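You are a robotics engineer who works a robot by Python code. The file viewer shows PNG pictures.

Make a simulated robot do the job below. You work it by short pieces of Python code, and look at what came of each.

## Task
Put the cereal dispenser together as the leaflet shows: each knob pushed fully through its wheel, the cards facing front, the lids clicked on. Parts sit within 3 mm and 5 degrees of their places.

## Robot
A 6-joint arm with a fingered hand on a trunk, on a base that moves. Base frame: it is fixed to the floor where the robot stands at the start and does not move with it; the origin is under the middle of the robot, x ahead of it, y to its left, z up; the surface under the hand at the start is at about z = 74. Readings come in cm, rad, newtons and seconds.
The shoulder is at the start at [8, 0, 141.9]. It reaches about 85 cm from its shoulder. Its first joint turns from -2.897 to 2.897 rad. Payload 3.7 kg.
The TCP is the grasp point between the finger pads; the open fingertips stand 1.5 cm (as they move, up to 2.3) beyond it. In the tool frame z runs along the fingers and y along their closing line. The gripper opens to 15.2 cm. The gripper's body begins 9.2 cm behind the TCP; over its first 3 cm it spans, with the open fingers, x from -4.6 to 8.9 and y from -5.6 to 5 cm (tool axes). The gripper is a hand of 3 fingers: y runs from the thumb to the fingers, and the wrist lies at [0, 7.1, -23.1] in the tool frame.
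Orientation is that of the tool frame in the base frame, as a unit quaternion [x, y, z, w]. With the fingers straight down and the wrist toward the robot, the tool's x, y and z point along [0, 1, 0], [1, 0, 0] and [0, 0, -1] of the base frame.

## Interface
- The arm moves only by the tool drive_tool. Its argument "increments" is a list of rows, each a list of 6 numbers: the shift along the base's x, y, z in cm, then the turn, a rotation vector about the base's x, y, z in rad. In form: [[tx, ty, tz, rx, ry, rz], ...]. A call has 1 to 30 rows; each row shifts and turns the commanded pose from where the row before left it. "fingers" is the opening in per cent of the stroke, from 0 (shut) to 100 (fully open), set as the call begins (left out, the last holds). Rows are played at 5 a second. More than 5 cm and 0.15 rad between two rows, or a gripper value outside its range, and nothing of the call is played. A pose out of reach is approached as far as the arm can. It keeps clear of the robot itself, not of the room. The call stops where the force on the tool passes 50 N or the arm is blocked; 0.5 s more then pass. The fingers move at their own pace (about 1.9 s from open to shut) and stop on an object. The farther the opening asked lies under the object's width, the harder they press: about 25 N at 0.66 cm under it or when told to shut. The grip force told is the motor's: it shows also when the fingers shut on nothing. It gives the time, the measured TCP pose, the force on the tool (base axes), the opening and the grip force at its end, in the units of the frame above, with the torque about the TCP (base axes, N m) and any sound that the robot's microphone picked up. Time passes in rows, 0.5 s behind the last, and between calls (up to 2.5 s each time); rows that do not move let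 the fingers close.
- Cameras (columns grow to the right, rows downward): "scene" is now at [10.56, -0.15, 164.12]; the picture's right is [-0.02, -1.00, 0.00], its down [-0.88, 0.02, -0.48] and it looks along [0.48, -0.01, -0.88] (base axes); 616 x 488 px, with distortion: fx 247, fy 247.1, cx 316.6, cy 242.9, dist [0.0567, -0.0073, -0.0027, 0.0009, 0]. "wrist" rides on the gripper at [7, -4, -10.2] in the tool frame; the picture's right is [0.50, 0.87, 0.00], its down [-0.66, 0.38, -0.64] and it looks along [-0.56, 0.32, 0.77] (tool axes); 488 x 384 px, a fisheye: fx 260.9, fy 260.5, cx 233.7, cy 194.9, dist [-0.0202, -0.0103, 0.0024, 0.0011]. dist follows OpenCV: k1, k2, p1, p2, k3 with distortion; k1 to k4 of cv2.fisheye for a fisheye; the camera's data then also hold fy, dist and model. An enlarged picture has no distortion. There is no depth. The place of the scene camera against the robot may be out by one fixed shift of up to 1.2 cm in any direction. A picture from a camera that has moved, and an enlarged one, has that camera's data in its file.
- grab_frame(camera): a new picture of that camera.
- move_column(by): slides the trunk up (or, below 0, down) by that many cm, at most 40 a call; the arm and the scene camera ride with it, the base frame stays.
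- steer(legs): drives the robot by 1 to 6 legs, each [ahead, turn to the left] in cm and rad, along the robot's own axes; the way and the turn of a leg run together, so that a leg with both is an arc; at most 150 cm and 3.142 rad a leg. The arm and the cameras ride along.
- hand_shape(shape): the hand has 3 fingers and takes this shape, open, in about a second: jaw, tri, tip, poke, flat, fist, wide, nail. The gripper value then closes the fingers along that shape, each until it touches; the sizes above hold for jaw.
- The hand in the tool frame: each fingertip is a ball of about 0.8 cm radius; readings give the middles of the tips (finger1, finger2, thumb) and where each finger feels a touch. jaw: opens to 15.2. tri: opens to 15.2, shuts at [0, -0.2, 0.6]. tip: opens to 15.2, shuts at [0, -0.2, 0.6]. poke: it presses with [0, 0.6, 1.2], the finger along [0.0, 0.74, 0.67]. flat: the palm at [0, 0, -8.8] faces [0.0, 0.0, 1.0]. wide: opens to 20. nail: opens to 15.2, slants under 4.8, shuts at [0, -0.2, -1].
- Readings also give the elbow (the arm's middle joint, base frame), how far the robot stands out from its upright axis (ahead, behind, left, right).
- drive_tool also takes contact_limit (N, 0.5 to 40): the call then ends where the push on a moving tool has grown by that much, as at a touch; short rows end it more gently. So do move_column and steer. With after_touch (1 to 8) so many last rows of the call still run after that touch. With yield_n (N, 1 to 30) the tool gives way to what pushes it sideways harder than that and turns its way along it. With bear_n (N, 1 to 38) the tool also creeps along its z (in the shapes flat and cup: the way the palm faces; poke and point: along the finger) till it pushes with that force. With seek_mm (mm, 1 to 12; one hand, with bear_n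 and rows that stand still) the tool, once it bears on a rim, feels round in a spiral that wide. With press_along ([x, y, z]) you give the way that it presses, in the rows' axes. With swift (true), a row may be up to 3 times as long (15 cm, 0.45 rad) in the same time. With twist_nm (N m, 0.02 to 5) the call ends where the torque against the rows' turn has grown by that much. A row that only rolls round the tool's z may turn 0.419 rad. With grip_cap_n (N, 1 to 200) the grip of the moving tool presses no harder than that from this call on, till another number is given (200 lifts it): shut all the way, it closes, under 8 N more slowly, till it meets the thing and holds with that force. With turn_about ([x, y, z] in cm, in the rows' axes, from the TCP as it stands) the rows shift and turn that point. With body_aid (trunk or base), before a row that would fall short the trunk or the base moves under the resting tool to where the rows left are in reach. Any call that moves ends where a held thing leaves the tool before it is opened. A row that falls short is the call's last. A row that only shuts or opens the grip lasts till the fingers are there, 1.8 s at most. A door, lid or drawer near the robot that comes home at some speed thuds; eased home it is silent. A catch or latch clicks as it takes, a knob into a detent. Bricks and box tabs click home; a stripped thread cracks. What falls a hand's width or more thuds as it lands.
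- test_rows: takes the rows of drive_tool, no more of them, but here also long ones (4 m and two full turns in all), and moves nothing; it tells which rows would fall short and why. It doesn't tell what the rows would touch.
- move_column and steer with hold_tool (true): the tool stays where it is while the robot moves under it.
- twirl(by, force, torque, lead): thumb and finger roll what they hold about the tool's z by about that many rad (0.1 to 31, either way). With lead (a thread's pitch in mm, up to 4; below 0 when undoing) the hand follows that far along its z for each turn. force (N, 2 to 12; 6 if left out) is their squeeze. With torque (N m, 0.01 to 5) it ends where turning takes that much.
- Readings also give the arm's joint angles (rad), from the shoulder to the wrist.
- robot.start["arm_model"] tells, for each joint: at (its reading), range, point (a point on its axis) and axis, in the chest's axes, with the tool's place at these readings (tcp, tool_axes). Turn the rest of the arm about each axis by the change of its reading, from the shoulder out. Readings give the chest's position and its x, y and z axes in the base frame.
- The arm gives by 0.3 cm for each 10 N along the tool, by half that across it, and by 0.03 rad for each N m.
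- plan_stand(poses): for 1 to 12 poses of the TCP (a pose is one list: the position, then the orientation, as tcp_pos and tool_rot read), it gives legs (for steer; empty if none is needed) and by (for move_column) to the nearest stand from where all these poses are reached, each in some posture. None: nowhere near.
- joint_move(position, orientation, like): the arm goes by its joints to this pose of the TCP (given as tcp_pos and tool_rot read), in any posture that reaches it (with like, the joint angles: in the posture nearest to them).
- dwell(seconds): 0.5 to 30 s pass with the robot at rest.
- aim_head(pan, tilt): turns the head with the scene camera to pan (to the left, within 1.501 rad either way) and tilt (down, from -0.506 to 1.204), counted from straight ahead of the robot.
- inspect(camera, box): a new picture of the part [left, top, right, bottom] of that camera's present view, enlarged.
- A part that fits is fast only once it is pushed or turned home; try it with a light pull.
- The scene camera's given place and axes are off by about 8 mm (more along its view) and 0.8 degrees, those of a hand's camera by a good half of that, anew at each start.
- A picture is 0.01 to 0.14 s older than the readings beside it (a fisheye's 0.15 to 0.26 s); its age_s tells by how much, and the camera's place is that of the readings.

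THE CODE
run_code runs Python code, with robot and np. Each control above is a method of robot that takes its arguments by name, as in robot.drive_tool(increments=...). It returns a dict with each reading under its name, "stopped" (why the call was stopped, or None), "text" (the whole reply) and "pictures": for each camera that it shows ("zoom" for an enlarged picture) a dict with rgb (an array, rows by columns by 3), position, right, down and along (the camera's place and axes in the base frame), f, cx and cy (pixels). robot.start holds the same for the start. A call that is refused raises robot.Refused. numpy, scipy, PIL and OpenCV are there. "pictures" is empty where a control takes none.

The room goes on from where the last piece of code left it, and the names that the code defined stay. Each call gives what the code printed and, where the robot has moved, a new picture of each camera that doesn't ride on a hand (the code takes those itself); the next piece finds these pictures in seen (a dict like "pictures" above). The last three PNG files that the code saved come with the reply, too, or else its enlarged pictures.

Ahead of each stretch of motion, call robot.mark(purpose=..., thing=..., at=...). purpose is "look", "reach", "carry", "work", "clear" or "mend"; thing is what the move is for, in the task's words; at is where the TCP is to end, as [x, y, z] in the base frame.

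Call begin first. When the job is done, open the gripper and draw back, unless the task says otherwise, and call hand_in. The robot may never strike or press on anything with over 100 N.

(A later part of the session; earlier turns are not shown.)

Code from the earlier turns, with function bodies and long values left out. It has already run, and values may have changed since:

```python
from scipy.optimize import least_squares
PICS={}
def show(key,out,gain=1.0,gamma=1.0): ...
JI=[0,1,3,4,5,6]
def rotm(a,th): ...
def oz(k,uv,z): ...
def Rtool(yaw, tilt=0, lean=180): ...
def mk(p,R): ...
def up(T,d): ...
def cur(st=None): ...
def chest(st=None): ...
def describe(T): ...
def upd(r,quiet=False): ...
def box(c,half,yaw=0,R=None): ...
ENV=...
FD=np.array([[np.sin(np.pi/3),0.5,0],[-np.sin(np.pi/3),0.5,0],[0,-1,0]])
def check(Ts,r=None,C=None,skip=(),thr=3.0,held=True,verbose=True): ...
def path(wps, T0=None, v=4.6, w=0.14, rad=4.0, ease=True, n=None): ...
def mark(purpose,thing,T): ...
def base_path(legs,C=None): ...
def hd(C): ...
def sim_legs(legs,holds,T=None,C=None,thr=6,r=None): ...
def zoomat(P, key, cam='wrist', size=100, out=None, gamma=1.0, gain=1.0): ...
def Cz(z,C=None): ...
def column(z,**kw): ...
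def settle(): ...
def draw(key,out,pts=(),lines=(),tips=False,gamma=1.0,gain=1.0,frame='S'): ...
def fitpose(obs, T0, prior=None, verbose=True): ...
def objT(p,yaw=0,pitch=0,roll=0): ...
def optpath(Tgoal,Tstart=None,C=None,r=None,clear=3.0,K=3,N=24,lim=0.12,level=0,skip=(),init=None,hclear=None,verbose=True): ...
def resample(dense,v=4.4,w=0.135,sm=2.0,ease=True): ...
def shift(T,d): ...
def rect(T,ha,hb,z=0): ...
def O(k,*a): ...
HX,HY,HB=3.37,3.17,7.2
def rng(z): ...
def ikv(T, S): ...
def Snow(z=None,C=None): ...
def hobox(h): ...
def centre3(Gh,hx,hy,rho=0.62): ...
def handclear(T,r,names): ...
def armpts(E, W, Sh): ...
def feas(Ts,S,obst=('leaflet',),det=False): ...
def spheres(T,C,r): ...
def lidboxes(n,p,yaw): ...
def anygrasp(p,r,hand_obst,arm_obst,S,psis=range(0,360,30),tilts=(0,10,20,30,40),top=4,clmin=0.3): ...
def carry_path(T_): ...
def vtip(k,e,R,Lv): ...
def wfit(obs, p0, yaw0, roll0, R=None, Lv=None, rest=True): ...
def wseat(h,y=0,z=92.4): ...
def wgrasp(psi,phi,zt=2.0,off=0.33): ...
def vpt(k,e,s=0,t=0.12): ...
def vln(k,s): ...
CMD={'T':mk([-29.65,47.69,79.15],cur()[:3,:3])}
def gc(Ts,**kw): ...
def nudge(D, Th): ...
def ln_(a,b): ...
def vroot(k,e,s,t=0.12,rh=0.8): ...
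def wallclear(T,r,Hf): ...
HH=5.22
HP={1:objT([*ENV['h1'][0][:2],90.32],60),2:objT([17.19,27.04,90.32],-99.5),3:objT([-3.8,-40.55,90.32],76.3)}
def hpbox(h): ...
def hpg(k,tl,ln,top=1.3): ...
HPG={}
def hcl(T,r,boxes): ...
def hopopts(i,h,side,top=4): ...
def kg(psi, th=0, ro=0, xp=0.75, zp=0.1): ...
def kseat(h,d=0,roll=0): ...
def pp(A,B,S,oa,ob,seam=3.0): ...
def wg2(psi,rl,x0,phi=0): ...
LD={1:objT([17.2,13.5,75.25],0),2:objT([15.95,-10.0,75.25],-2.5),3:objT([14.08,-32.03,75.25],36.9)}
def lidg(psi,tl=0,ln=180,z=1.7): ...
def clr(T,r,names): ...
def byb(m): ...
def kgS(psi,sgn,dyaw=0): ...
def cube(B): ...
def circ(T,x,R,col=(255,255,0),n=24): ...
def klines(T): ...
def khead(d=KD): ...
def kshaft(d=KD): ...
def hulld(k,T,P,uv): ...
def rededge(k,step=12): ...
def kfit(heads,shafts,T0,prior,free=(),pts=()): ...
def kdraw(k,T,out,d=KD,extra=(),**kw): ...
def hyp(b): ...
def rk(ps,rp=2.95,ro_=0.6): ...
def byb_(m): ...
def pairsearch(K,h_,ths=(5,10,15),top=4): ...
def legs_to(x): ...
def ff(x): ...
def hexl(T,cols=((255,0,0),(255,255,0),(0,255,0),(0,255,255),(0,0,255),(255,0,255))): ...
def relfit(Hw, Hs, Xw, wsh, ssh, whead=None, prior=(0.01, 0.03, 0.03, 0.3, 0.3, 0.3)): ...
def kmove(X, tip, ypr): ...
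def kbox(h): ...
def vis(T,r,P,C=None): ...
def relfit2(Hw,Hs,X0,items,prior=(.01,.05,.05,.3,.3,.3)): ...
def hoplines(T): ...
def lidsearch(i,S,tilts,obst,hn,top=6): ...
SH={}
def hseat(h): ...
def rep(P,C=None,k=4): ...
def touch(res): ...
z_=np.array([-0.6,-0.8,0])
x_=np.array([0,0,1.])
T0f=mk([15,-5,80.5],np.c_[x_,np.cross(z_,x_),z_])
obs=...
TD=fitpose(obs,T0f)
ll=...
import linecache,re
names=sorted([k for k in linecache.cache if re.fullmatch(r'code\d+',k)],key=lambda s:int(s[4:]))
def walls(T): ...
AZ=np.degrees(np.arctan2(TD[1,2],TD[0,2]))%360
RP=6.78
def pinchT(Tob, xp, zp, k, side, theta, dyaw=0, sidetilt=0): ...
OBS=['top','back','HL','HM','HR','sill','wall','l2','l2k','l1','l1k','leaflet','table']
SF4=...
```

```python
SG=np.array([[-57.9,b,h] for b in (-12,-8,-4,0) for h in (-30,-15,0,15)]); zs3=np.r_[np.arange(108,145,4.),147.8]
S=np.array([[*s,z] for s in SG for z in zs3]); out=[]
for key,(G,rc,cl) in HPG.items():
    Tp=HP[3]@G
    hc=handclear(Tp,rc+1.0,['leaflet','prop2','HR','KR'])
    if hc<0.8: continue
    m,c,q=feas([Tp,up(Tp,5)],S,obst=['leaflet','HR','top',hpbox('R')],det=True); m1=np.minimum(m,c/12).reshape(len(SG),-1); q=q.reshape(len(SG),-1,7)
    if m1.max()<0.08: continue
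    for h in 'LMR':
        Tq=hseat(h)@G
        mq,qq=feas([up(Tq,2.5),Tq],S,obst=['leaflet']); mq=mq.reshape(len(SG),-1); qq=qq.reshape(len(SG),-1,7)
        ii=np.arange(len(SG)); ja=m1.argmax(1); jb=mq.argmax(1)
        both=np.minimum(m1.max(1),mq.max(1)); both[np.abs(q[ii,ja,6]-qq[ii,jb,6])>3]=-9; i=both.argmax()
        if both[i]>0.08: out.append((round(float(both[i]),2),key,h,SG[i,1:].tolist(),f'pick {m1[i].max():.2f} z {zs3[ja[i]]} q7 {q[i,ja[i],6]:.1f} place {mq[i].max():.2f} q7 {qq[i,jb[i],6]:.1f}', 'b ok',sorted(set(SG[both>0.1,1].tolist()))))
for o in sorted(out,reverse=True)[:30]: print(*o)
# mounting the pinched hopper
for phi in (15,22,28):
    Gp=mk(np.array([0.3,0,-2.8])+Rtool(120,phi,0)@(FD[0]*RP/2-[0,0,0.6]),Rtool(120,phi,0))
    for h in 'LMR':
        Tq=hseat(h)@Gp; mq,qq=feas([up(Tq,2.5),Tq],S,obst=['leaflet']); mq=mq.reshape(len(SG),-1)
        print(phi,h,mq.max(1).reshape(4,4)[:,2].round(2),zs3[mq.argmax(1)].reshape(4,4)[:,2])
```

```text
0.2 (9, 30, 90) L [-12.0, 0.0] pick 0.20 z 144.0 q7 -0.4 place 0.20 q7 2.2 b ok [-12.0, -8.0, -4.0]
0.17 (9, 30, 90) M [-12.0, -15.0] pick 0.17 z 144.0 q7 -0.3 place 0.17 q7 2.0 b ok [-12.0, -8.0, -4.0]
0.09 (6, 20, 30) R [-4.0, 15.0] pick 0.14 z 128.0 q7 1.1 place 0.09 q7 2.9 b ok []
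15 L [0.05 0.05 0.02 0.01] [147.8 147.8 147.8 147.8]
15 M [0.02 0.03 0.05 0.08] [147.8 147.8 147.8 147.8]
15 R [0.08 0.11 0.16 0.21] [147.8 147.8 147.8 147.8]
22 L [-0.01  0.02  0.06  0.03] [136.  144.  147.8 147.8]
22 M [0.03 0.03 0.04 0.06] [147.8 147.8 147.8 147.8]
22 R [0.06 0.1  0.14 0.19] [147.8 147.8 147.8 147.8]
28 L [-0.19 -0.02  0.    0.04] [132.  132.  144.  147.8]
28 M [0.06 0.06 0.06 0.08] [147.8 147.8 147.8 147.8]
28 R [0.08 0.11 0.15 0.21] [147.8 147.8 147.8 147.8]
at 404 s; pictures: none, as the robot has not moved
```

```python
def pinchG(third,k,phi,zp=-1.6,off=0.0,st=0):
    # hopper frame: third finger toward direction 'third', psi=third+k, hand leans away from the third finger by phi
    R=Rtool(third+k,phi,third+180); t=np.array([np.cos(np.radians(third)),np.sin(np.radians(third)),0])
    R=rotm(t,np.radians(st))@R
    i={180:2,-60:0,60:1}[k]; return mk(np.array([0,0,zp])-off*t+R@(FD[i]*RP/2-[0,0,0.6]),R)
bs=(-12,-8,-4,0,4); hs=np.arange(-60,76,15.); SG=np.array([[-57.9,b,h] for b in bs for h in hs]); S=np.array([[*s,z] for s in SG for z in zs3])
def best(Ts,obst,cw=12):
    m,c,q=feas(Ts,S,obst=obst,det=True); mm=np.minimum(m,c/cw).reshape(len(SG),-1); j=mm.argmax(1); ii=np.arange(len(SG))
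    return mm[ii,j],zs3[j],q.reshape(len(SG),-1,7)[ii,j,6]
np.set_printoptions(linewidth=200)
T=pinchT(TD,0.3,-2.8,-60,0,3); a=best([T],['leaflet','HL','HM','HR','top'],8); print('headings',hs); print('pinch h2\n',a[0].reshape(len(bs),-1).round(2))
for h in 'LM':
    Tq=hseat(h)@pinchG(180,-60,22,-2.8); a=best([Tq,up(Tq,2.5)],['leaflet']); print('mount h2',h,'\n',a[0].reshape(len(bs),-1).round(2))
for third in (90,270):
    for k in (-60,60,180):
        for phi in (30,38):
            G=pinchG(third,k,phi); Tp=HP[3]@G; hc=handclear(Tp,7.8,['leaflet','prop2','HR','KR'])
            a=best([Tp,up(Tp,4)],['leaflet','HR','top',hpbox('M')])
            if a[0].max()<0.08 or hc<0.5: continue
            Tq=hseat('R')@G; b=best([Tq,up(Tq,2.5)],['leaflet',hpbox('M')]); both=np.minimum(a[0],b[0]); i=both.argmax()
            print('h3',third,k,phi,'hc',round(hc,1),'both by b',both.reshape(len(bs),-1).max(1).round(2),'heading',hs[both.reshape(len(bs),-1).argmax(1)],'best',a[0][i].round(2),a[1][i],a[2][i].round(1),'|',b[0][i].round(2),b[1][i],b[2][i].round(1))
```

```text
headings [-60. -45. -30. -15.   0.  15.  30.  45.  60.  75.]
pinch h2
 [[-0.23 -0.04  0.05  0.09  0.11  0.16  0.13  0.14 -0.02 -0.21]
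 [-0.14  0.02  0.05  0.15  0.2   0.19  0.2   0.15 -0.02 -0.21]
 [-0.07  0.08  0.13  0.19  0.21  0.17  0.12  0.1  -0.04 -0.24]
 [-0.03  0.14  0.2   0.17  0.13  0.09  0.07  0.03 -0.09 -0.29]
 [-0.02  0.14  0.12  0.1   0.07  0.03 -0.01 -0.04 -0.17 -0.37]]
mount h2 L 
 [[-0.65 -0.44 -0.25 -0.08 -0.01 -0.01  0.01  0.04 -0.   -0.15]
 [-0.44 -0.23 -0.04 -0.01  0.01  0.07  0.07  0.05  0.05 -0.02]
 [-0.25 -0.04  0.01  0.06  0.04  0.04  0.06  0.12  0.1   0.06]
 [-0.08  0.02  0.07  0.04  0.01  0.02  0.05  0.1   0.11  0.11]
 [ 0.01  0.04  0.06  0.02  0.01  0.02  0.06  0.11  0.17  0.11]]
mount h2 M 
 [[-0.05  0.02  0.1   0.04  0.02  0.03  0.06  0.11  0.13  0.12]
 [ 0.04  0.06  0.07  0.03  0.02  0.03  0.07  0.12  0.19  0.12]
 [ 0.09  0.12  0.06  0.03  0.03  0.05  0.09  0.14  0.22  0.14]
 [ 0.1   0.11  0.07  0.05  0.05  0.08  0.12  0.18  0.22  0.18]
 [ 0.16  0.12  0.09  0.08  0.09  0.12  0.16  0.23  0.22  0.17]]
h3 90 -60 30 hc 6.1 both by b [-0.1  -0.11 -0.19 -0.24 -0.45] heading [-60. -60. -60. -30. -30.] best 0.07 116.0 -2.5 | -0.1 147.8 -0.6
h3 270 -60 30 hc 5.7 both by b [0.22 0.2  0.15 0.07 0.02] heading [-60. -45. -45. -60. -45.] best 0.22 140.0 0.7 | 0.36 144.0 2.6
h3 270 -60 38 hc 3.3 both by b [0.35 0.29 0.21 0.16 0.12] heading [-45. -60. -60. -60. -45.] best 0.35 144.0 0.5 | 0.36 147.8 2.6
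h3 270 60 30 hc 3.4 both by b [-0.11 -0.11 -0.1  -0.08 -0.1 ] heading [60. 60. 60. 45. 45.] best 0.14 116.0 -1.5 | -0.08 147.8 0.4
h3 270 60 38 hc 3.3 both by b [-0.14 -0.1  -0.08 -0.06 -0.11] heading [-45.  60.  60.  45.  45.] best 0.24 128.0 -1.4 | -0.06 147.8 0.5
h3 270 180 30 hc 0.9 both by b [0.18 0.18 0.18 0.18 0.18] heading [ 45.  30.   0. -60. -60.] best 0.18 140.0 2.3 | 0.2 147.8 -1.7
at 404 s; pictures: none, as the robot has not moved
```

```python
print('back bottom',oz('d1',(180,435),74.08),oz('d1',(475,765),74.08),'top edge',oz('d1',(170,692),87.1),oz('d1',(330,822),87.1))
print('l2',oz('d2',(1101,651),75.25),oz('d2',(824,553),75.25),'knob',oz('d2',(951,683),77.6),'l1 knob',oz('d2',(346,434),77.6))
ENV['hd']=box((TD@[0,0,-8,1])[:3],[5.3,5.3,8.1],R=TD[:3,:3])
def legs2(goal,hm,C=None):
    C=chest() if C is None else C; h0=np.radians(hd(C))
    def f(x):
        E=base_path([[x[0],np.radians(hm)-h0],[x[1],np.radians(goal[2]-hm)]],C)[-1]; return E[:2,3]-goal[:2]
    s=least_squares(f,[-5,10]); return [[float(s.x[0]),float(np.radians(hm)-h0)],[float(s.x[1]),float(np.radians(goal[2]-hm))]]
goal=np.array([-58.1,-1.5,-42])
for hm in (-42,-55,-70,-85):
    lg=legs2(goal,hm); print(hm,np.round(lg,2),np.min([c[0,3] for c in base_path(lg)]),np.max([c[0,3] for c in base_path(lg)]))
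Cg=objT([-58.1,-1.5,112],-42)
for th in (0,4,8):
  for z in (108,112,116,120):
    T=pinchT(TD,0.3,-2.8,-60,0,th); print(th,z,end=' '); check([up(T,9),up(T,4),T],r=7.4,C=Cz(z,Cg),skip=('hd',),thr=3)
```

```text
back bottom [ 8.653 16.149 74.08 ] [ 8.591  0.744 74.08 ] top edge [ 2.849 15.218 87.1  ] [ 2.827 10.074 87.1  ]
l2 [ 20.58  -16.404  75.25 ] [20.814 -5.513 75.25 ] knob [ 15.285 -10.609  77.6  ] l1 knob [17.221 13.729 77.6  ]
-42 [[-18.85  -1.16]
 [ 23.12   0.  ]] -75.28140656386778 -58.09999999999984
-55 [[-17.36  -1.39]
 [ 22.71   0.23]] -73.1139763941009 -58.100000000000016
-70 [[-15.33  -1.65]
 [ 21.98   0.49]] -70.27069351809617 -58.099999999999994
-85 [[-12.96  -1.91]
 [ 20.98   0.75]] -67.24642971620948 -58.099999999999945
0 108 n=3 min margin -0.07 at 0 q=None maxjump 0.07 end q=[-0.816  1.341  0.     0.487 -0.25  -1.174 -2.76 ] clear: {'top': (0.85, 'fing0', 2), 'back': (0.7, 'fing0', 2), 'leaflet': (2.03, 'elbow', 2)}
0 112 n=3 min margin 0.03 at 2 q=[-0.816  1.302  0.     0.424 -0.262 -1.075 -2.731] maxjump 0.10 end q=[-0.816  1.302  0.     0.424 -0.262 -1.075 -2.731] clear: {'top': (0.85, 'fing0', 2), 'back': (0.7, 'fing0', 2)}
0 116 n=3 min margin -0.09 at 2 q=None maxjump 0.12 end q=None clear: {'top': (0.85, 'fing0', 2), 'back': (0.7, 'fing0', 2)}
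0 120 n=3 min margin -0.16 at 2 q=None maxjump 0.00 end q=None clear: {'top': (0.85, 'fing0', 2), 'back': (0.7, 'fing0', 2)}
4 108 n=3 min margin 0.13 at 0 q=[-0.799  1.412  0.     0.651 -0.189 -1.351 -2.801] maxjump 0.11 end q=[-0.799  1.232  0.     0.716 -0.196 -1.238 -2.779] clear: {'leaflet': (0.87, 'elbow', 2), 'top': (0.81, 'fing0', 1), 'back': (0.62, 'fing0', 2)}
4 112 n=3 min margin 0.15 at 2 q=[-0.799  1.18   0.     0.68  -0.202 -1.152 -2.76 ] maxjump 0.09 end q=[-0.799  1.18   0.     0.68  -0.202 -1.152 -2.76 ] clear: {'top': (0.81, 'fing0', 1), 'back': (0.62, 'fing0', 2), 'leaflet': (1.06, 'elbow', 2)}
4 116 n=3 min margin 0.10 at 2 q=[-0.799  1.151  0.     0.594 -0.215 -1.039 -2.733] maxjump 0.11 end q=[-0.799  1.151  0.     0.594 -0.215 -1.039 -2.733] clear: {'top': (0.81, 'fing0', 1), 'back': (0.62, 'fing0', 2), 'leaflet': (2.28, 'elbow', 2)}
4 120 n=3 min margin 0.02 at 2 q=[-0.799  1.174  0.     0.391 -0.244 -0.863 -2.683] maxjump 0.20 end q=[-0.799  1.174  0.     0.391 -0.244 -0.863 -2.683] clear: {'top': (0.81, 'fing0', 1), 'back': (0.62, 'fing0', 2)}
8 108 n=3 min margin 0.20 at 0 q=[-0.781  1.329  0.     0.823 -0.142 -1.388 -2.799] maxjump 0.10 end q=[-0.781  1.158  0.     0.862 -0.146 -1.256 -2.78 ] clear: {'leaflet': (0.25, 'elbow', 2), 'top': (0.56, 'fing0', 2), 'back': (0.59, 'fing0', 2), 'HM': (2.03, 'forearm', 2), 'KM': (2.95, 'forearm', 2)}
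8 112 n=3 min margin 0.21 at 0 q=[-0.781  1.245  0.     0.86  -0.143 -1.341 -2.793] maxjump 0.09 end q=[-0.781  1.103  0.     0.828 -0.151 -1.17  -2.766] clear: {'leaflet': (0.3, 'elbow', 2), 'top': (0.56, 'fing0', 2), 'back': (0.59, 'fing0', 2)}
8 116 n=3 min margin 0.20 at 2 q=[-0.781  1.065  0.     0.759 -0.159 -1.064 -2.747] maxjump 0.11 end q=[-0.781  1.065  0.     0.759 -0.159 -1.064 -2.747] clear: {'leaflet': (0.83, 'elbow', 2), 'top': (0.56, 'fing0', 2), 'back': (0.59, 'fing0', 2)}
8 120 n=3 min margin 0.12 at 2 q=[-0.781  1.051  0.     0.637 -0.174 -0.93  -2.721] maxjump 0.13 end q=[-0.781  1.051  0.     0.637 -0.174 -0.93  -2.721] clear: {'top': (0.56, 'fing0', 2), 'back': (0.59, 'fing0', 2), 'leaflet': (2.36, 'forearm', 2)}
at 404 s; pictures: none, as the robot has not moved
```

```python
zoomat([7,10,82],'d3',size=230,gamma=0.6)
draw('d3','a.png',lines=cube(ENV['back'])+[(a,b,(255,0,0)) for a,b in cube(ENV['top'])]+[(a,b,(0,255,0)) for a,b in cube(ENV['base'])],gamma=0.6)
show('d3','b.png',gamma=0.6)
```

```text
at 404 s; pictures: a.png, b.png
```

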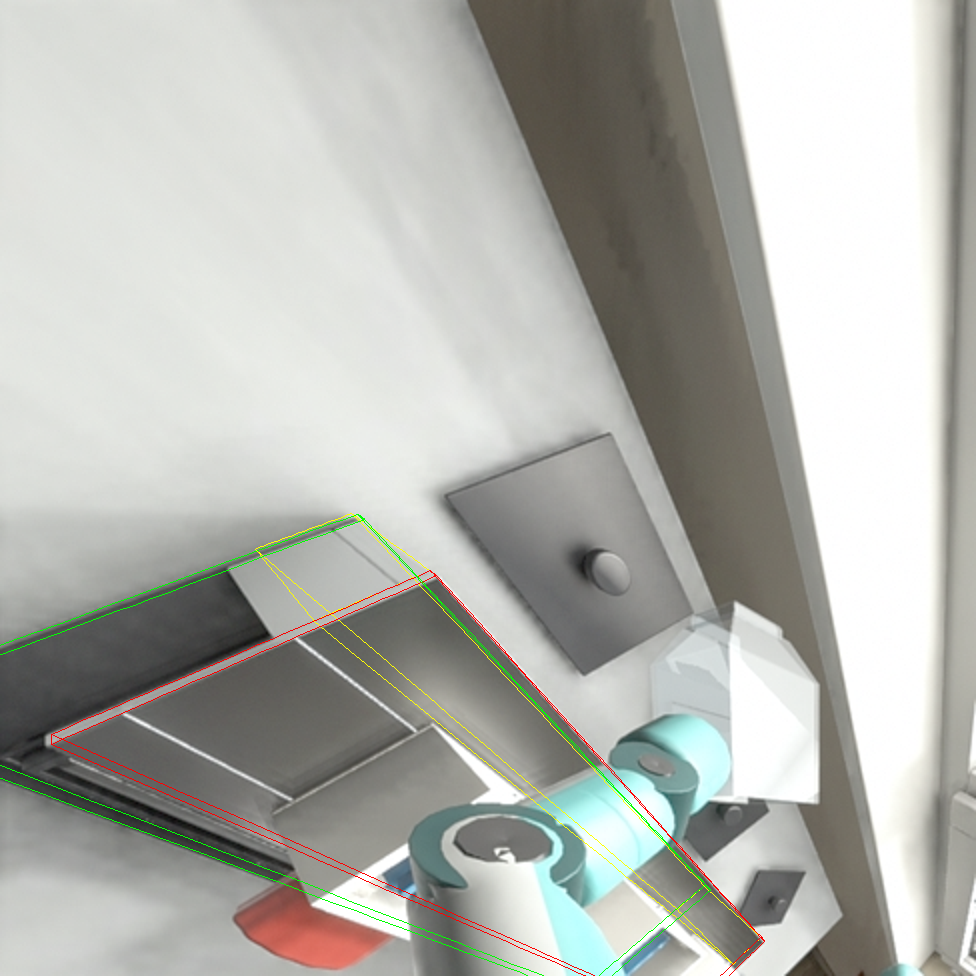

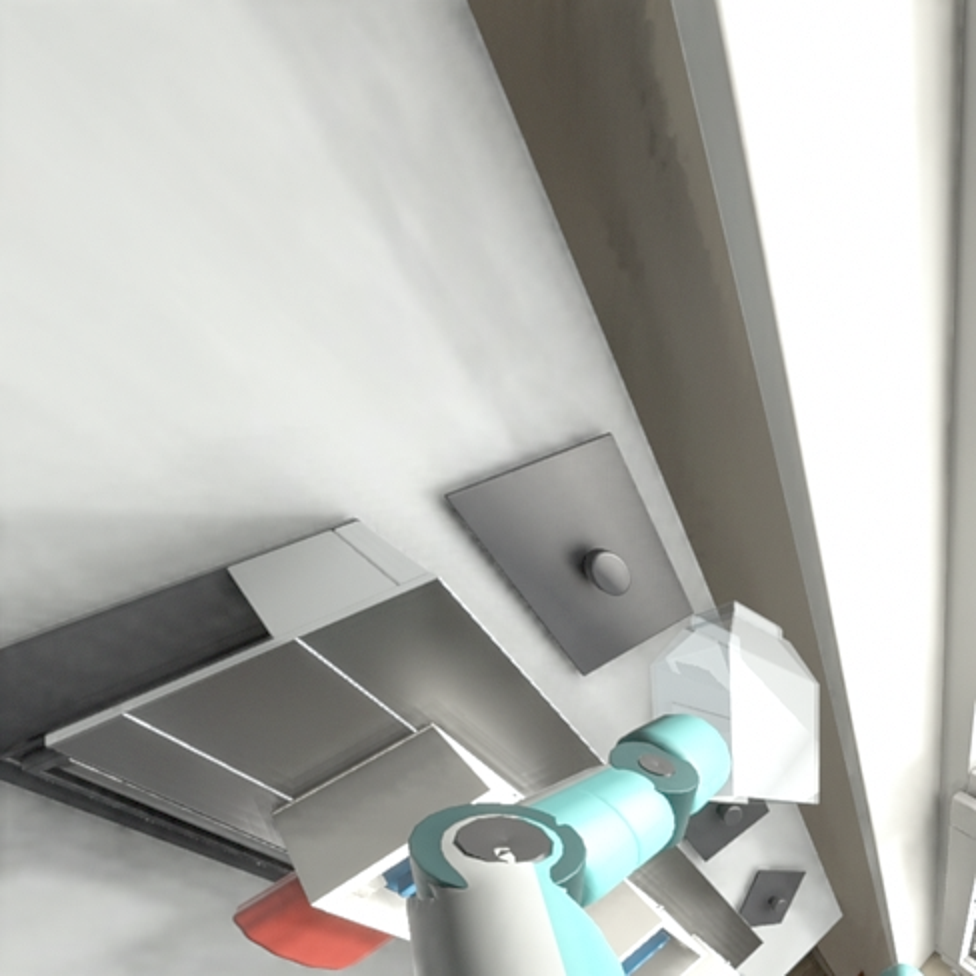

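```python
goal=np.array([-58.1,-2.0,-15])
for hm in (-55,-70,-85):
    lg=legs2(goal,hm); print(hm,np.round(lg,2),np.min([c[0,3] for c in base_path(lg)]),np.max([c[0,3] for c in base_path(lg)]))
lg=legs2(goal,-75)
Thold=mk([-2,0,114],Rtool(152,8,200))
D=optpath(Thold,Tstart=CMD['T'],r=7.4,clear=4,K=3,lim=0.15); P=resample(D); check(P,r=7.4,thr=6)
for T in P[::4]: print(describe(T))
Te,Ce=sim_legs(lg,[True,True],T=Thold,r=7.4)
for th in (3,6):
  for z in (112,116):
    T=pinchT(TD,0.3,-2.8,-60,0,th); print(th,z,end=' '); check([up(T,9),up(T,4),T],r=7.4,C=Cz(z,Ce),skip=('hd',),thr=3)
```

```text
-55 [[-35.65  -1.39]
 [ 38.98   0.7 ]] -89.39141199899643 -58.09999999999998
-70 [[-33.43  -1.65]
 [ 38.12   0.96]] -85.14794743846315 -58.09999999999994
-85 [[-30.62  -1.91]
 [ 36.77   1.22]] -80.30512729849828 -58.100000000000016
n=27 min margin 0.06 at 26 q=[ 0.732  0.533  0.     1.841 -0.055 -1.578 -2.943] maxjump 0.16 end q=[ 0.732  0.533  0.     1.841 -0.055 -1.578 -2.943] clear: {}
p=[  9.91  15.76 110.44] psi=-39.3 tilt=51.3 lean=155
p=[  8.93  13.15 110.4 ] psi=-5.8 tilt=53.8 lean=171
p=[  7.43  10.61 110.83] psi=27.7 tilt=51.9 lean=-173
p=[  5.19   8.1  111.36] psi=59.9 tilt=45.2 lean=-158
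p=[  2.8    5.75 112.15] psi=90.2 tilt=35.4 lean=-146
p=[  0.59   3.19 113.09] psi=118.5 tilt=23.3 lean=-138
p=[ -1.48   0.58 113.88] psi=145.4 tilt=10.6 lean=-148
n=20 min margin -1.25 at 9 q=None maxjump 0.43 end q=[-0.422  0.502  0.     1.903 -0.38  -1.676 -2.64 ] clear: {}
end p=[ -2.   0. 114.] psi=152.0 tilt=8.0 lean=-160 [-58.1    -2.    147.382] -14.999999808045786
3 112 n=3 min margin 0.14 at 0 q=[-0.286  1.243  0.     0.898 -0.168 -1.433 -2.86 ] maxjump 0.09 end q=[-0.286  1.094  0.     0.881 -0.174 -1.269 -2.831] clear: {'top': (0.86, 'fing0', 2), 'back': (0.64, 'fing0', 2), 'leaflet': (2.22, 'elbow', 2), 'HM': (2.64, 'forearm', 2)}
3 116 n=3 min margin 0.15 at 0 q=[-0.286  1.169  0.     0.908 -0.17  -1.37  -2.849] maxjump 0.10 end q=[-0.286  1.05   0.     0.824 -0.181 -1.17  -2.812] clear: {'top': (0.86, 'fing0', 2), 'back': (0.64, 'fing0', 2), 'leaflet': (2.33, 'elbow', 2)}
6 112 n=3 min margin 0.15 at 0 q=[-0.271  1.198  0.     0.986 -0.131 -1.439 -2.852] maxjump 0.09 end q=[-0.271  1.049  0.     0.964 -0.136 -1.269 -2.829] clear: {'leaflet': (1.76, 'elbow', 2), 'top': (0.67, 'fing0', 2), 'back': (0.6, 'fing0', 2), 'HM': (2.13, 'forearm', 2), 'KM': (2.82, 'forearm', 2)}
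6 116 n=3 min margin 0.16 at 0 q=[-0.271  1.125  0.     0.992 -0.132 -1.373 -2.843] maxjump 0.10 end q=[-0.271  1.002  0.     0.91  -0.141 -1.17  -2.814] clear: {'leaflet': (1.82, 'elbow', 2), 'top': (0.67, 'fing0', 2), 'back': (0.6, 'fing0', 2)}
at 404 s; pictures: none, as the robot has not moved
```

```python
C=chest(); lg=[[0,float(np.radians(-90.5-hd(C)))],[12.0,0],[0,float(np.radians(90.5-30))]]
Thold=mk([2,0,112],Rtool(142,6,200))
D=optpath(Thold,Tstart=CMD['T'],r=7.4,clear=4,K=3,lim=0.15); P=resample(D); check(P,r=7.4,thr=6)
Te,Ce=sim_legs(lg,[True]*3,T=Thold,r=7.4)
for th in (4,):
  for z in (112,116):
    T=pinchT(TD,0.3,-2.8,-60,0,th); print(th,z,end=' '); check([up(T,9),up(T,4),T],r=7.4,C=Cz(z,Ce),skip=('hd',),thr=3)
Tq=hseat('M')@pinchG(180,-60,22,-2.8); check([up(Tq,3),Tq],C=Cz(147.8,Ce),r=7.4)
for phi in (38,42):
  G=pinchG(270,-60,phi)
  for z in (140,144,147.8): check([up(HP[3]@G,4),HP[3]@G,hseat('R')@G],C=Cz(z,Ce),r=7.6,skip=('h3',))
```

```text
n=26 min margin 0.15 at 6 q=[ 0.45   0.566  0.     1.501 -0.137 -1.857 -0.197] maxjump 0.16 end q=[ 0.67   0.625  0.     1.584 -0.221 -1.48  -2.753] clear: {}
n=30 min margin 0.27 at 0 q=[ 0.439  0.603  0.     1.628 -0.241 -1.506 -2.734] maxjump 0.24 end q=[-0.706  0.622  0.     1.59  -0.487 -1.601 -2.435] clear: {}
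end p=[  2.   0. 112.] psi=142.0 tilt=6.0 lean=-160 [-57.772  -0.743 147.382] -29.999999660683674
4 112 n=3 min margin 0.16 at 0 q=[-0.554  1.249  0.     0.878 -0.164 -1.409 -2.843] maxjump 0.09 end q=[-0.554  1.101  0.     0.859 -0.171 -1.244 -2.815] clear: {'leaflet': (1.77, 'elbow', 2), 'top': (0.81, 'fing0', 1), 'back': (0.62, 'fing0', 2), 'HM': (2.87, 'forearm', 2)}
4 116 n=3 min margin 0.17 at 0 q=[-0.554  1.175  0.     0.888 -0.166 -1.346 -2.832] maxjump 0.10 end q=[-0.554  1.059  0.     0.799 -0.178 -1.143 -2.795] clear: {'top': (0.81, 'fing0', 1), 'back': (0.62, 'fing0', 2), 'leaflet': (1.97, 'elbow', 2)}
n=2 min margin 0.05 at 0 q=[-0.715  0.864  0.     1.06  -0.634 -1.96  -2.252] maxjump 0.08 end q=[-0.715  0.843  0.     0.989 -0.614 -1.885 -2.194] clear: {}
n=3 min margin -0.10 at 1 q=None maxjump 2.05 end q=[-0.544  0.644  0.     1.702 -0.241 -1.739  2.33 ] clear: {}
n=3 min margin -0.30 at 1 q=None maxjump 0.00 end q=[-0.544  0.579  0.     1.652 -0.238 -1.627  2.357] clear: {}
n=3 min margin -0.50 at 1 q=None maxjump 0.00 end q=[-0.544  0.528  0.     1.587 -0.238 -1.514  2.385] clear: {}
n=3 min margin 0.05 at 1 q=[ 0.315  0.85   0.     0.499  0.664 -1.484  0.116] maxjump 2.20 end q=[-0.58   0.634  0.     1.691 -0.319 -1.716  2.312] clear: {'leaflet': (2.04, 'body', 1)}
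n=3 min margin -0.22 at 1 q=None maxjump 2.23 end q=[-0.58   0.571  0.     1.637 -0.315 -1.605  2.349] clear: {'leaflet': (2.04, 'body', 1)}
n=3 min margin -0.43 at 1 q=None maxjump 0.00 end q=[-0.58   0.522  0.     1.569 -0.316 -1.494  2.385] clear: {'leaflet': (2.04, 'body', 1)}
at 404 s; pictures: none, as the robot has not moved
```

```python
lg=[[0,float(np.radians(-90.0-hd(C)))],[14.0,0],[0,float(np.radians(90-27))]]
Te,Ce=sim_legs(lg,[True]*3,T=Thold,r=7.4)
Tp=pinchT(TD,0.3,-2.8,-60,0,4)
mark('mend','fallen hopper',Tp)
res=gc(P,r=7.5)
if not res['stopped']:
    res=upd(robot.steer(legs=lg,hold_tool=True)); settle(); CMD['T']=cur()
zoomat((TD@[0,0,-5,1])[:3],'d4',size=260)
draw('d4','a.png',lines=hoplines(TD)+cube(ENV['top']))
```

```text
n=30 min margin 0.27 at 0 q=[ 0.44   0.603  0.     1.627 -0.241 -1.506 -2.734] maxjump 0.24 end q=[-0.689  0.622  0.     1.589 -0.508 -1.615 -2.409] clear: {}
end p=[  2.   0. 112.] psi=142.0 tilt=6.0 lean=-160 [-57.667  -2.744 147.382] -26.9999996902168
t=409.1 p=[  1.96   0.01 111.95] psi=142.0 tilt=6.1 lean=-158 F=[ 0.   0.2 -0.5] M=[-0.03  0.01  0.02] w=13.27 g=0.1 stop=None
   q [0.67, 0.625, 0.0, 1.583, -0.22, -1.478, -2.752] base [-57.7  11.3 147.4] 24.5 tips [[6.44, 3.62, 0.58], [-6.5, 3.73, 0.56], [0.0, -7.47, 0.61]] ["joints allow a turn about the tool's z of: [1.222, -0.175]", 'stops so far: 3']
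   meas-cmd [-0.04  0.01 -0.05] [ 0.19 -0.06  0.05]
t=438.2 p=[  2.03  -0.65 111.95] psi=141.3 tilt=6.2 lean=-162 F=[-0.1  0.5  0.1] M=[ 0.02 -0.   -0.02] w=13.27 g=0.0 stop=None
   q [-0.773, 0.658, 0.0, 1.513, -0.511, -1.576, -2.382] base [-58.7  -2.6 147.5] -32.3 tips [[6.44, 3.62, 0.58], [-6.5, 3.73, 0.56], [0.0, -7.47, 0.61]] ['stops so far: 3']
at 439 s; pictures: scene, a.png
```

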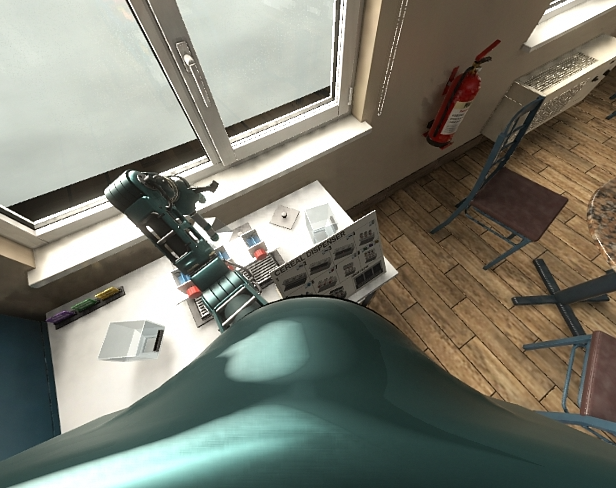

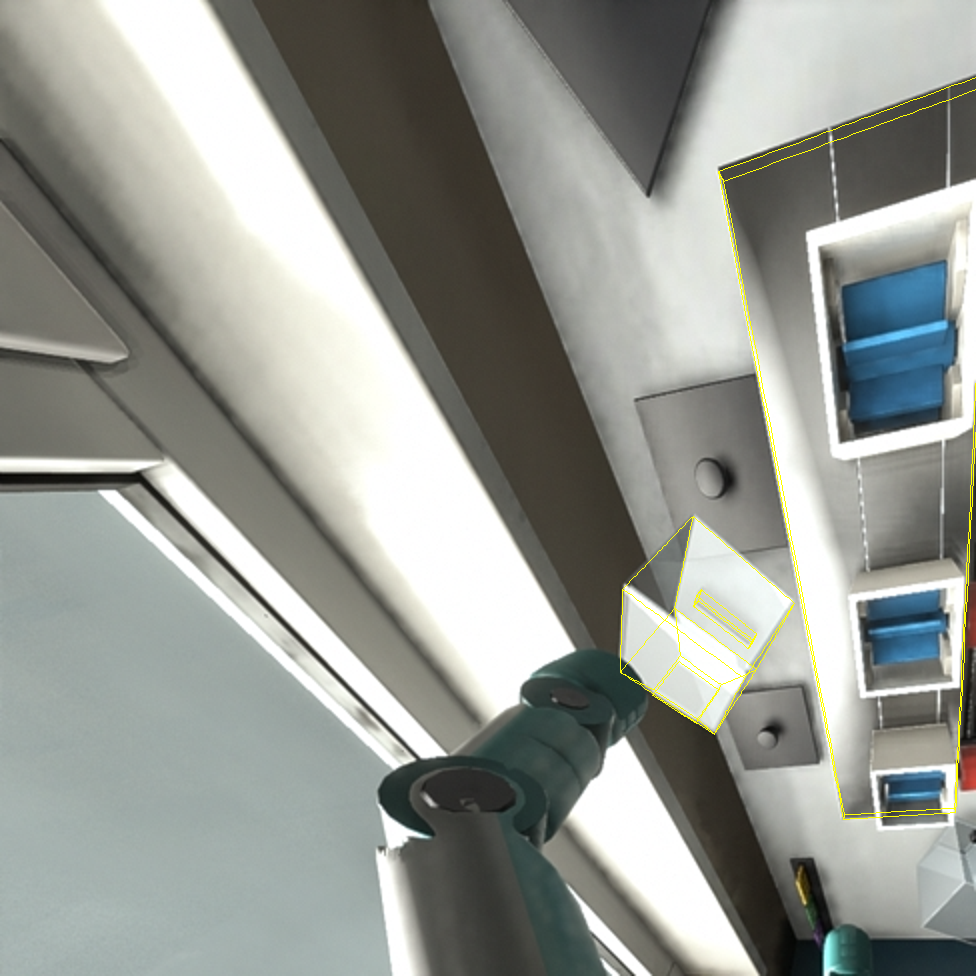

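```python
for th in (4,7,10):
  for z in (112,116):
    T=pinchT(TD,0.3,-2.8,-60,0,th); print(th,z,end=' '); check([up(T,9),up(T,4),T],r=7.4,C=Cz(z),skip=('hd',),thr=3)
zoomat((TD@[0,0,-5,1])[:3],'d5',size=110,out='a.png')
for phi in (15,22,28):
    Tq=hseat('M')@pinchG(180,-60,phi,-2.8); check([up(Tq,3),Tq],C=Cz(147.8),r=7.4)
```

```text
4 112 n=3 min margin 0.17 at 2 q=[-0.629  1.168  0.     0.707 -0.201 -1.167 -2.763] maxjump 0.09 end q=[-0.629  1.168  0.     0.707 -0.201 -1.167 -2.763] clear: {'top': (0.81, 'fing0', 1), 'back': (0.62, 'fing0', 2), 'leaflet': (0.99, 'elbow', 2)}
4 116 n=3 min margin 0.11 at 2 q=[-0.629  1.136  0.     0.626 -0.213 -1.056 -2.737] maxjump 0.11 end q=[-0.629  1.136  0.     0.626 -0.213 -1.056 -2.737] clear: {'top': (0.81, 'fing0', 1), 'back': (0.62, 'fing0', 2), 'leaflet': (2.03, 'elbow', 2)}
7 112 n=3 min margin 0.21 at 0 q=[-0.616  1.254  0.     0.846 -0.154 -1.349 -2.796] maxjump 0.09 end q=[-0.616  1.111  0.     0.817 -0.163 -1.18  -2.768] clear: {'leaflet': (0.44, 'elbow', 2), 'top': (0.61, 'fing0', 2), 'back': (0.59, 'fing0', 2)}
7 116 n=3 min margin 0.20 at 2 q=[-0.616  1.073  0.     0.749 -0.171 -1.074 -2.748] maxjump 0.11 end q=[-0.616  1.073  0.     0.749 -0.171 -1.074 -2.748] clear: {'leaflet': (0.95, 'elbow', 2), 'top': (0.61, 'fing0', 2), 'back': (0.59, 'fing0', 2)}
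10 112 n=3 min margin 0.21 at 0 q=[-0.602  1.205  0.     0.94  -0.119 -1.356 -2.79 ] maxjump 0.09 end q=[-0.602  1.062  0.     0.906 -0.126 -1.18  -2.767] clear: {'top': (0.47, 'fing0', 2), 'leaflet': (-0.04, 'elbow', 2), 'back': (0.49, 'fing0', 2), 'HM': (2.61, 'forearm', 2)}
10 116 n=3 min margin 0.22 at 0 q=[-0.602  1.134  0.     0.942 -0.121 -1.287 -2.781] maxjump 0.11 end q=[-0.602  1.021  0.     0.842 -0.132 -1.076 -2.752] clear: {'top': (0.47, 'fing0', 2), 'leaflet': (0.42, 'elbow', 2), 'back': (0.49, 'fing0', 2)}
n=2 min margin 0.08 at 0 q=[-0.801  0.815  0.     1.168 -0.651 -1.931 -2.184] maxjump 0.07 end q=[-0.801  0.789  0.     1.104 -0.633 -1.859 -2.128] clear: {}
n=2 min margin 0.09 at 0 q=[-0.788  0.929  0.     0.924 -0.618 -1.921 -2.18 ] maxjump 0.08 end q=[-0.788  0.914  0.     0.84  -0.6   -1.84  -2.121] clear: {}
n=2 min margin 0.02 at 1 q=[-0.778  1.108  0.     0.405 -0.561 -1.719 -2.05 ] maxjump 0.20 end q=[-0.778  1.108  0.     0.405 -0.561 -1.719 -2.05 ] clear: {}
at 439 s; pictures: a.png
```

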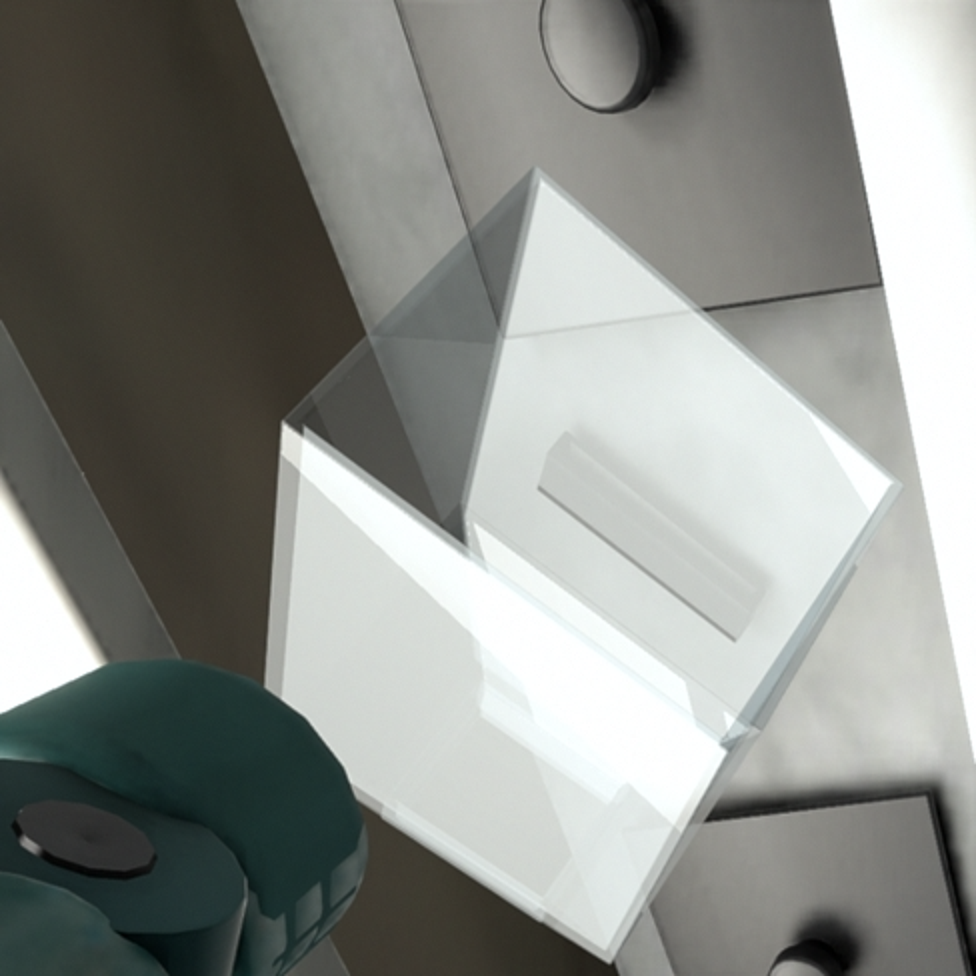

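```python
obs=O('d5',((536,168),[-HH,-HH,0]),((903,486),[-HH,HH,0]),((283,421),[HH,-HH,0]),((757,732),[HH,HH,0]),((611,963),[HH,HH,-11.5]))+O('d1',((849,831),[HH,-HH,0]),((850,622),[HH,-HH,-11.5]),((554,590),[-HH,HH,-11.5]))
TD=fitpose(obs,TD); AZ=np.degrees(np.arctan2(TD[1,2],TD[0,2]))%360; print(AZ)
C=chest()
for hh in (hd(C),-15,0):
 for th in (4,8,12,16):
  o=[]
  for z in (114,118,122,126,130):
    T=pinchT(TD,0.5,-2.9,-60,0,th); m,c,q=feas([T],np.array([[C[0,3],C[1,3],hh,z]]),obst=['leaflet'],det=True); o.append((round(float(m[0]),2),round(float(c[0]),1)))
  print(round(hh),th,round(handclear(T,7.4,['top','back','HR','HM']),2),o)
```

```text
fit p=[14.99 -3.53 83.73] yaw=46.15 pitch=-66.65 roll=-1.57 res [4.6, 8.2, 11.1, 17.6, 7.9, 9.0, 6.4, 5.1] sd deg [0.23 0.26 0.19] cm [0.03 0.02 0.07]
224.44176738611745
-32 4 0.64 [(0.14, 1.2), (0.08, 3.0), (-0.01, 8.1), (-0.13, 9.9), (-0.27, 9.0)]
-32 8 0.57 [(0.23, 0.3), (0.18, 1.2), (0.08, 2.8), (-0.04, 9.2), (-0.18, 8.1)]
-32 12 0.41 [(0.23, -0.3), (0.24, 0.5), (0.17, 1.2), (0.04, 3.7), (-0.11, 7.2)]
-32 16 0.28 [(0.23, -0.8), (0.24, 0.0), (0.25, 0.4), (0.11, 1.7), (-0.05, 6.3)]
-15 4 0.64 [(0.19, 1.8), (0.18, 2.5), (0.09, 4.6), (-0.03, 10.1), (-0.17, 9.5)]
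-15 8 0.57 [(0.18, 1.1), (0.2, 1.6), (0.18, 2.9), (0.06, 4.8), (-0.09, 8.7)]
-15 12 0.41 [(0.19, 0.5), (0.19, 1.0), (0.2, 1.9), (0.13, 2.9), (-0.02, 10.5)]
-15 16 0.28 [(0.19, -0.0), (0.19, 0.6), (0.19, 1.3), (0.2, 1.7), (0.04, 4.6)]
0 4 0.64 [(0.15, 2.7), (0.16, 3.2), (0.12, 4.9), (-0.0, 10.5), (-0.14, 10.0)]
0 8 0.57 [(0.15, 2.1), (0.16, 2.4), (0.17, 3.5), (0.08, 5.1), (-0.07, 11.6)]
0 12 0.41 [(0.15, 1.5), (0.15, 1.9), (0.16, 2.7), (0.15, 3.5), (-0.0, 8.1)]
0 16 0.28 [(0.15, 0.9), (0.15, 1.4), (0.15, 2.1), (0.14, 2.4), (0.05, 4.8)]
at 439 s; pictures: none, as the robot has not moved
```

```python
obs0=O('d2',((708,460),[HH,HH,0]),((960,368),[HH,-HH,0]),((930,605),[-HH,-HH,0]),((757,239),[HH,-HH,-11.5]),((519,540),[-HH,HH,-11.5]))+O('d1',((849,831),[HH,-HH,0]),((850,622),[HH,-HH,-11.5]),((554,590),[-HH,HH,-11.5]))
TD0=fitpose(obs0,T0f)
obs=O('d5',((536,168),[-HH,-HH,0]),((903,486),[-HH,HH,0]),((283,421),[HH,-HH,0]),((757,732),[HH,HH,0]),((611,963),[HH,HH,-11.5]),((267,660),ln_([HH,-HH,0],[HH,-HH,-11.5])))
TDf=fitpose(obs,TD0); TD=fitpose(obs,TD0,[0.01,0.01,1,3,3,0.1])
for T_ in (TD0,TDf,TD): print([(T_@[*p,1])[:3].round(2) for p in ([-HH,-HH,-11.5],[-HH,HH,-11.5],[-2.9,2.7,-16.24])])
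draw('d5','a.png',lines=hoplines(TD)+cube(ENV['top'])+rect(LD[1],5.45,5.45)+rect(LD[2],5.45,5.45))
```

```text
fit p=[15.28 -3.41 84.03] yaw=43.78 pitch=-63.22 roll=0.32 res [1.1, 2.1, 1.7, 1.2, 2.6, 0.6, 1.4, 3.3] sd deg [0.28 0.33 0.29] cm [0.08 0.05 0.11]
fit p=[14.81 -3.58 84.06] yaw=47.80 pitch=-67.63 roll=-3.99 res [5.4, 6.3, 13.2, 13.0, 7.4, 0.6] sd deg [0.23 0.3  0.19] cm [0.05 0.02 0.1 ]
fit p=[14.84 -3.58 84.05] yaw=46.65 pitch=-66.77 roll=-2.77 res [3.8, 7.1, 10.8, 17.1, 5.8, 2.6] sd deg [0.22 0.27 0.19] cm [0.04 0.02 0.07]
[array([24.58, -1.64, 74.18]), array([17.32,  5.86, 74.2 ]), array([22.87,  7.72, 74.13])]
[array([24.83, -1.48, 75.  ]), array([17.57,  6.01, 74.73]), array([23.09,  7.88, 75.14])]
[array([24.7 , -1.53, 74.82]), array([17.44,  5.97, 74.62]), array([22.97,  7.83, 74.94])]
at 439 s; pictures: a.png
```

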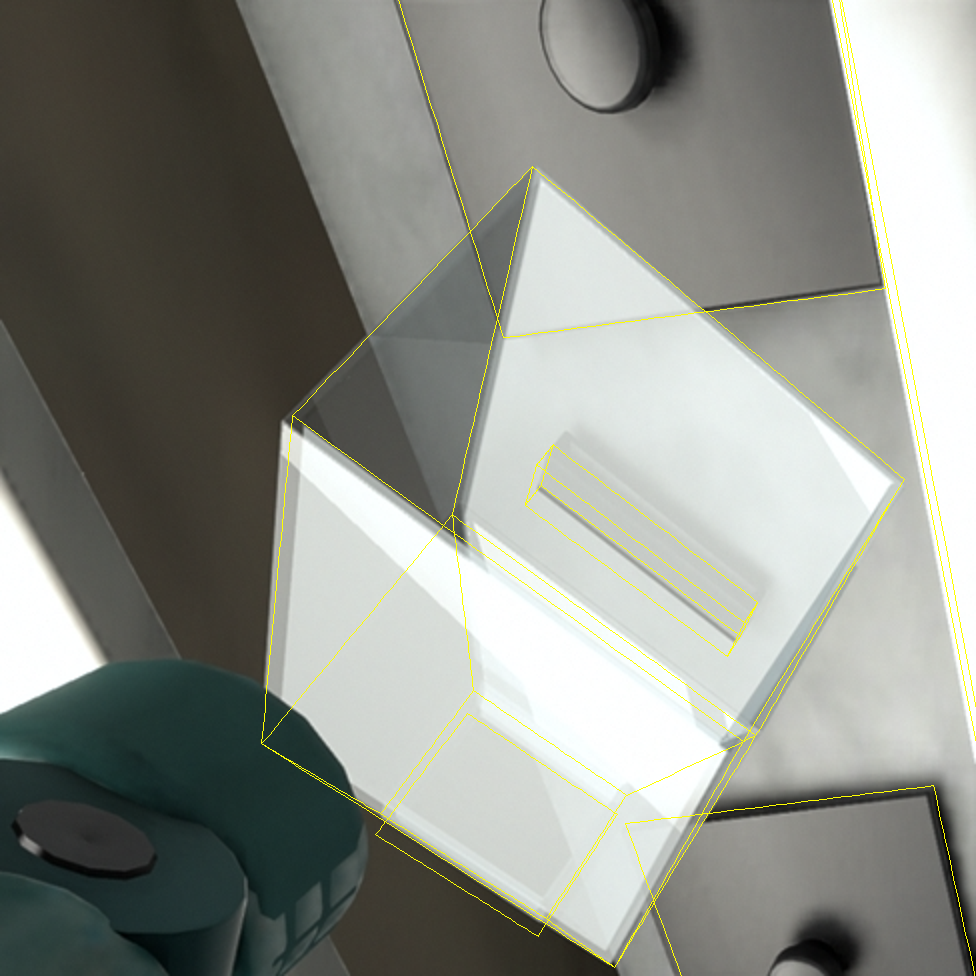

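```python
obs=O('d5',((536,168),[-HH,-HH,0]),((903,486),[-HH,HH,0]),((283,421),[HH,-HH,0]),((611,963),[HH,HH,-11.5]),((267,660),ln_([HH,-HH,0],[HH,-HH,-11.5])))
TD=fitpose(obs,TD0,[0.01,0.01,1,3,3,0.1]); AZ=np.degrees(np.arctan2(TD[1,2],TD[0,2]))%360; print(AZ)
print([(TD@[*p,1])[:3].round(2) for p in ([-HH,-HH,-11.5],[-HH,HH,-11.5],[-2.9,2.7,-16.24])])
draw('d5','a.png',lines=hoplines(TD))
ENV['hd']=box((TD@[0,0,-8,1])[:3],[5.3,5.3,8.1],R=TD[:3,:3])
for th in (2,4,6):
  o=[]
  for z in (115,116,117,118,119,120):
    T=pinchT(TD,0.5,-2.9,-60,0,th); m,c,q=feas([T],Snow(z),obst=['leaflet'],det=True); _,_,E,W,Sh=ikv(T,Snow(z)); o.append((z,round(float(m[0]),2),round(float(c[0]),1),E[0].round(1).tolist()))
  print(th,round(handclear(T,7.4,['top','back','HR','HM']),2),o)
```

```text
fit p=[15.06 -3.48 84.03] yaw=42.71 pitch=-64.30 roll=0.87 res [1.4, 0.7, 1.8, 2.2, 1.9] sd deg [0.26 0.36 0.22] cm [0.05 0.02 0.07]
223.6718089335831
[array([24.48, -1.64, 74.31]), array([17.3 ,  5.93, 74.38]), array([22.86,  7.73, 74.4 ])]
2 0.64 [(115, 0.07, 2.7, [-19.0, -4.4, 105.8]), (116, 0.05, 3.3, [-19.1, -4.4, 106.7]), (117, 0.04, 4.1, [-19.0, -4.4, 107.8]), (118, 0.02, 5.0, [-18.9, -4.4, 109.2]), (119, 0.0, 6.2, [-18.6, -4.4, 111.6]), (120, -0.02, 6.7, [-18.6, -4.4, 112.5])]
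4 0.61 [(115, 0.13, 1.6, [-19.6, -4.7, 104.0]), (116, 0.11, 2.0, [-19.6, -4.7, 104.9]), (117, 0.09, 2.5, [-19.7, -4.7, 105.8]), (118, 0.08, 3.2, [-19.7, -4.7, 106.7]), (119, 0.06, 3.9, [-19.6, -4.7, 107.9]), (120, 0.03, 4.5, [-19.5, -4.7, 109.2])]
6 0.59 [(115, 0.18, 1.0, [-20.0, -5.0, 102.7]), (116, 0.17, 1.2, [-20.1, -5.0, 103.4]), (117, 0.15, 1.6, [-20.2, -5.1, 104.3]), (118, 0.13, 2.0, [-20.2, -5.1, 105.1]), (119, 0.11, 2.6, [-20.3, -5.1, 106.1]), (120, 0.09, 3.2, [-20.2, -5.1, 107.2])]
at 439 s; pictures: a.png
```

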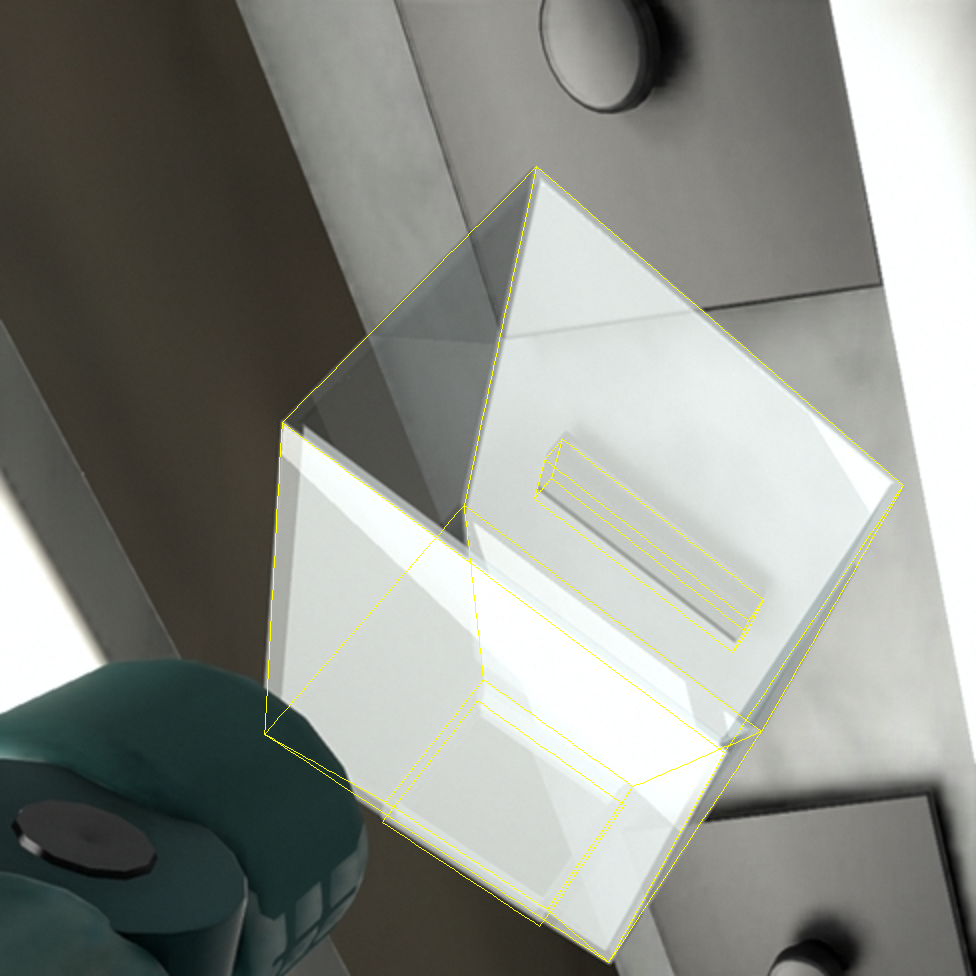

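```python
ZT=117.; z0=chest()[2,3]; XP,ZP,TH=0.5,-2.8,4
Tp=pinchT(TD,XP,ZP,-60,0,TH); Tab=up(Tp,7+z0-ZT)
P=path([Tab],T0=CMD['T'],v=4.0); m,_,_=check(P,r=7.5,thr=5)
check([up(Tab,-d) for d in np.linspace(0,z0-ZT,8)],C=[Cz(z0-d) for d in np.linspace(0,z0-ZT,8)],r=7.5,thr=5)
mark('mend','fallen hopper',Tp)
if m>0.05:
    res=gc(P)
    z0=chest()[2,3]; res=column(ZT); CMD['T']=up(CMD['T'],ZT-z0); settle()
    zoomat((TD@[0,0,-4,1])[:3],'d6',size=330)
    draw('d6','a.png',lines=hoplines(TD)+cube(ENV['top']),tips=True)
```

```text
n=6 min margin 0.19 at 5 q=[-0.628  1.19   0.     0.737 -0.2   -1.217 -2.77 ] maxjump 0.19 end q=[-0.628  1.19   0.     0.737 -0.2   -1.217 -2.77 ] clear: {}
n=8 min margin 0.19 at 2 q=[-0.628  1.19   0.     0.737 -0.2   -1.217 -2.77 ] maxjump 0.00 end q=[-0.628  1.19   0.     0.737 -0.2   -1.217 -2.77 ] clear: {'top': (2.1, 'fing0', 7), 'back': (2.8, 'fing0', 7), 'leaflet': (3.67, 'elbow', 7), 'hd': (1.25, 'fing1', 7)}
t=440.3 p=[ 14.62  -3.74 121.2 ] psi=163.3 tilt=4.0 lean=-133 F=[-0.1  0.8  0.1] M=[-0.04  0.03 -0.01] w=13.27 g=0.0 stop=None
   q [-0.63, 1.197, 0.0, 0.726, -0.201, -1.22, -2.761] base [-58.7  -2.5 147.5] -32.3 tips [[6.44, 3.62, 0.58], [-6.5, 3.73, 0.56], [0.0, -7.47, 0.61]] ["joints allow a turn about the tool's z of: [0.349, -0.175]", 'stops so far: 3']
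   meas-cmd [0.05 0.21 0.05] [ 0.18  0.16 -0.35]
t=444.3 p=[14.61 -3.82 90.73] psi=163.7 tilt=4.2 lean=-136 F=[-0.6 -0.2 -0.4] M=[0.01 0.01 0.01] w=13.27 g=0.0 stop=None
   q [-0.628, 1.194, 0.0, 0.735, -0.197, -1.218, -2.77] base [-58.8  -2.6 117. ] -32.3 tips [[6.44, 3.62, 0.58], [-6.5, 3.73, 0.56], [0.0, -7.47, 0.61]] ['stops so far: 3']
at 445 s; pictures: scene, a.png
```

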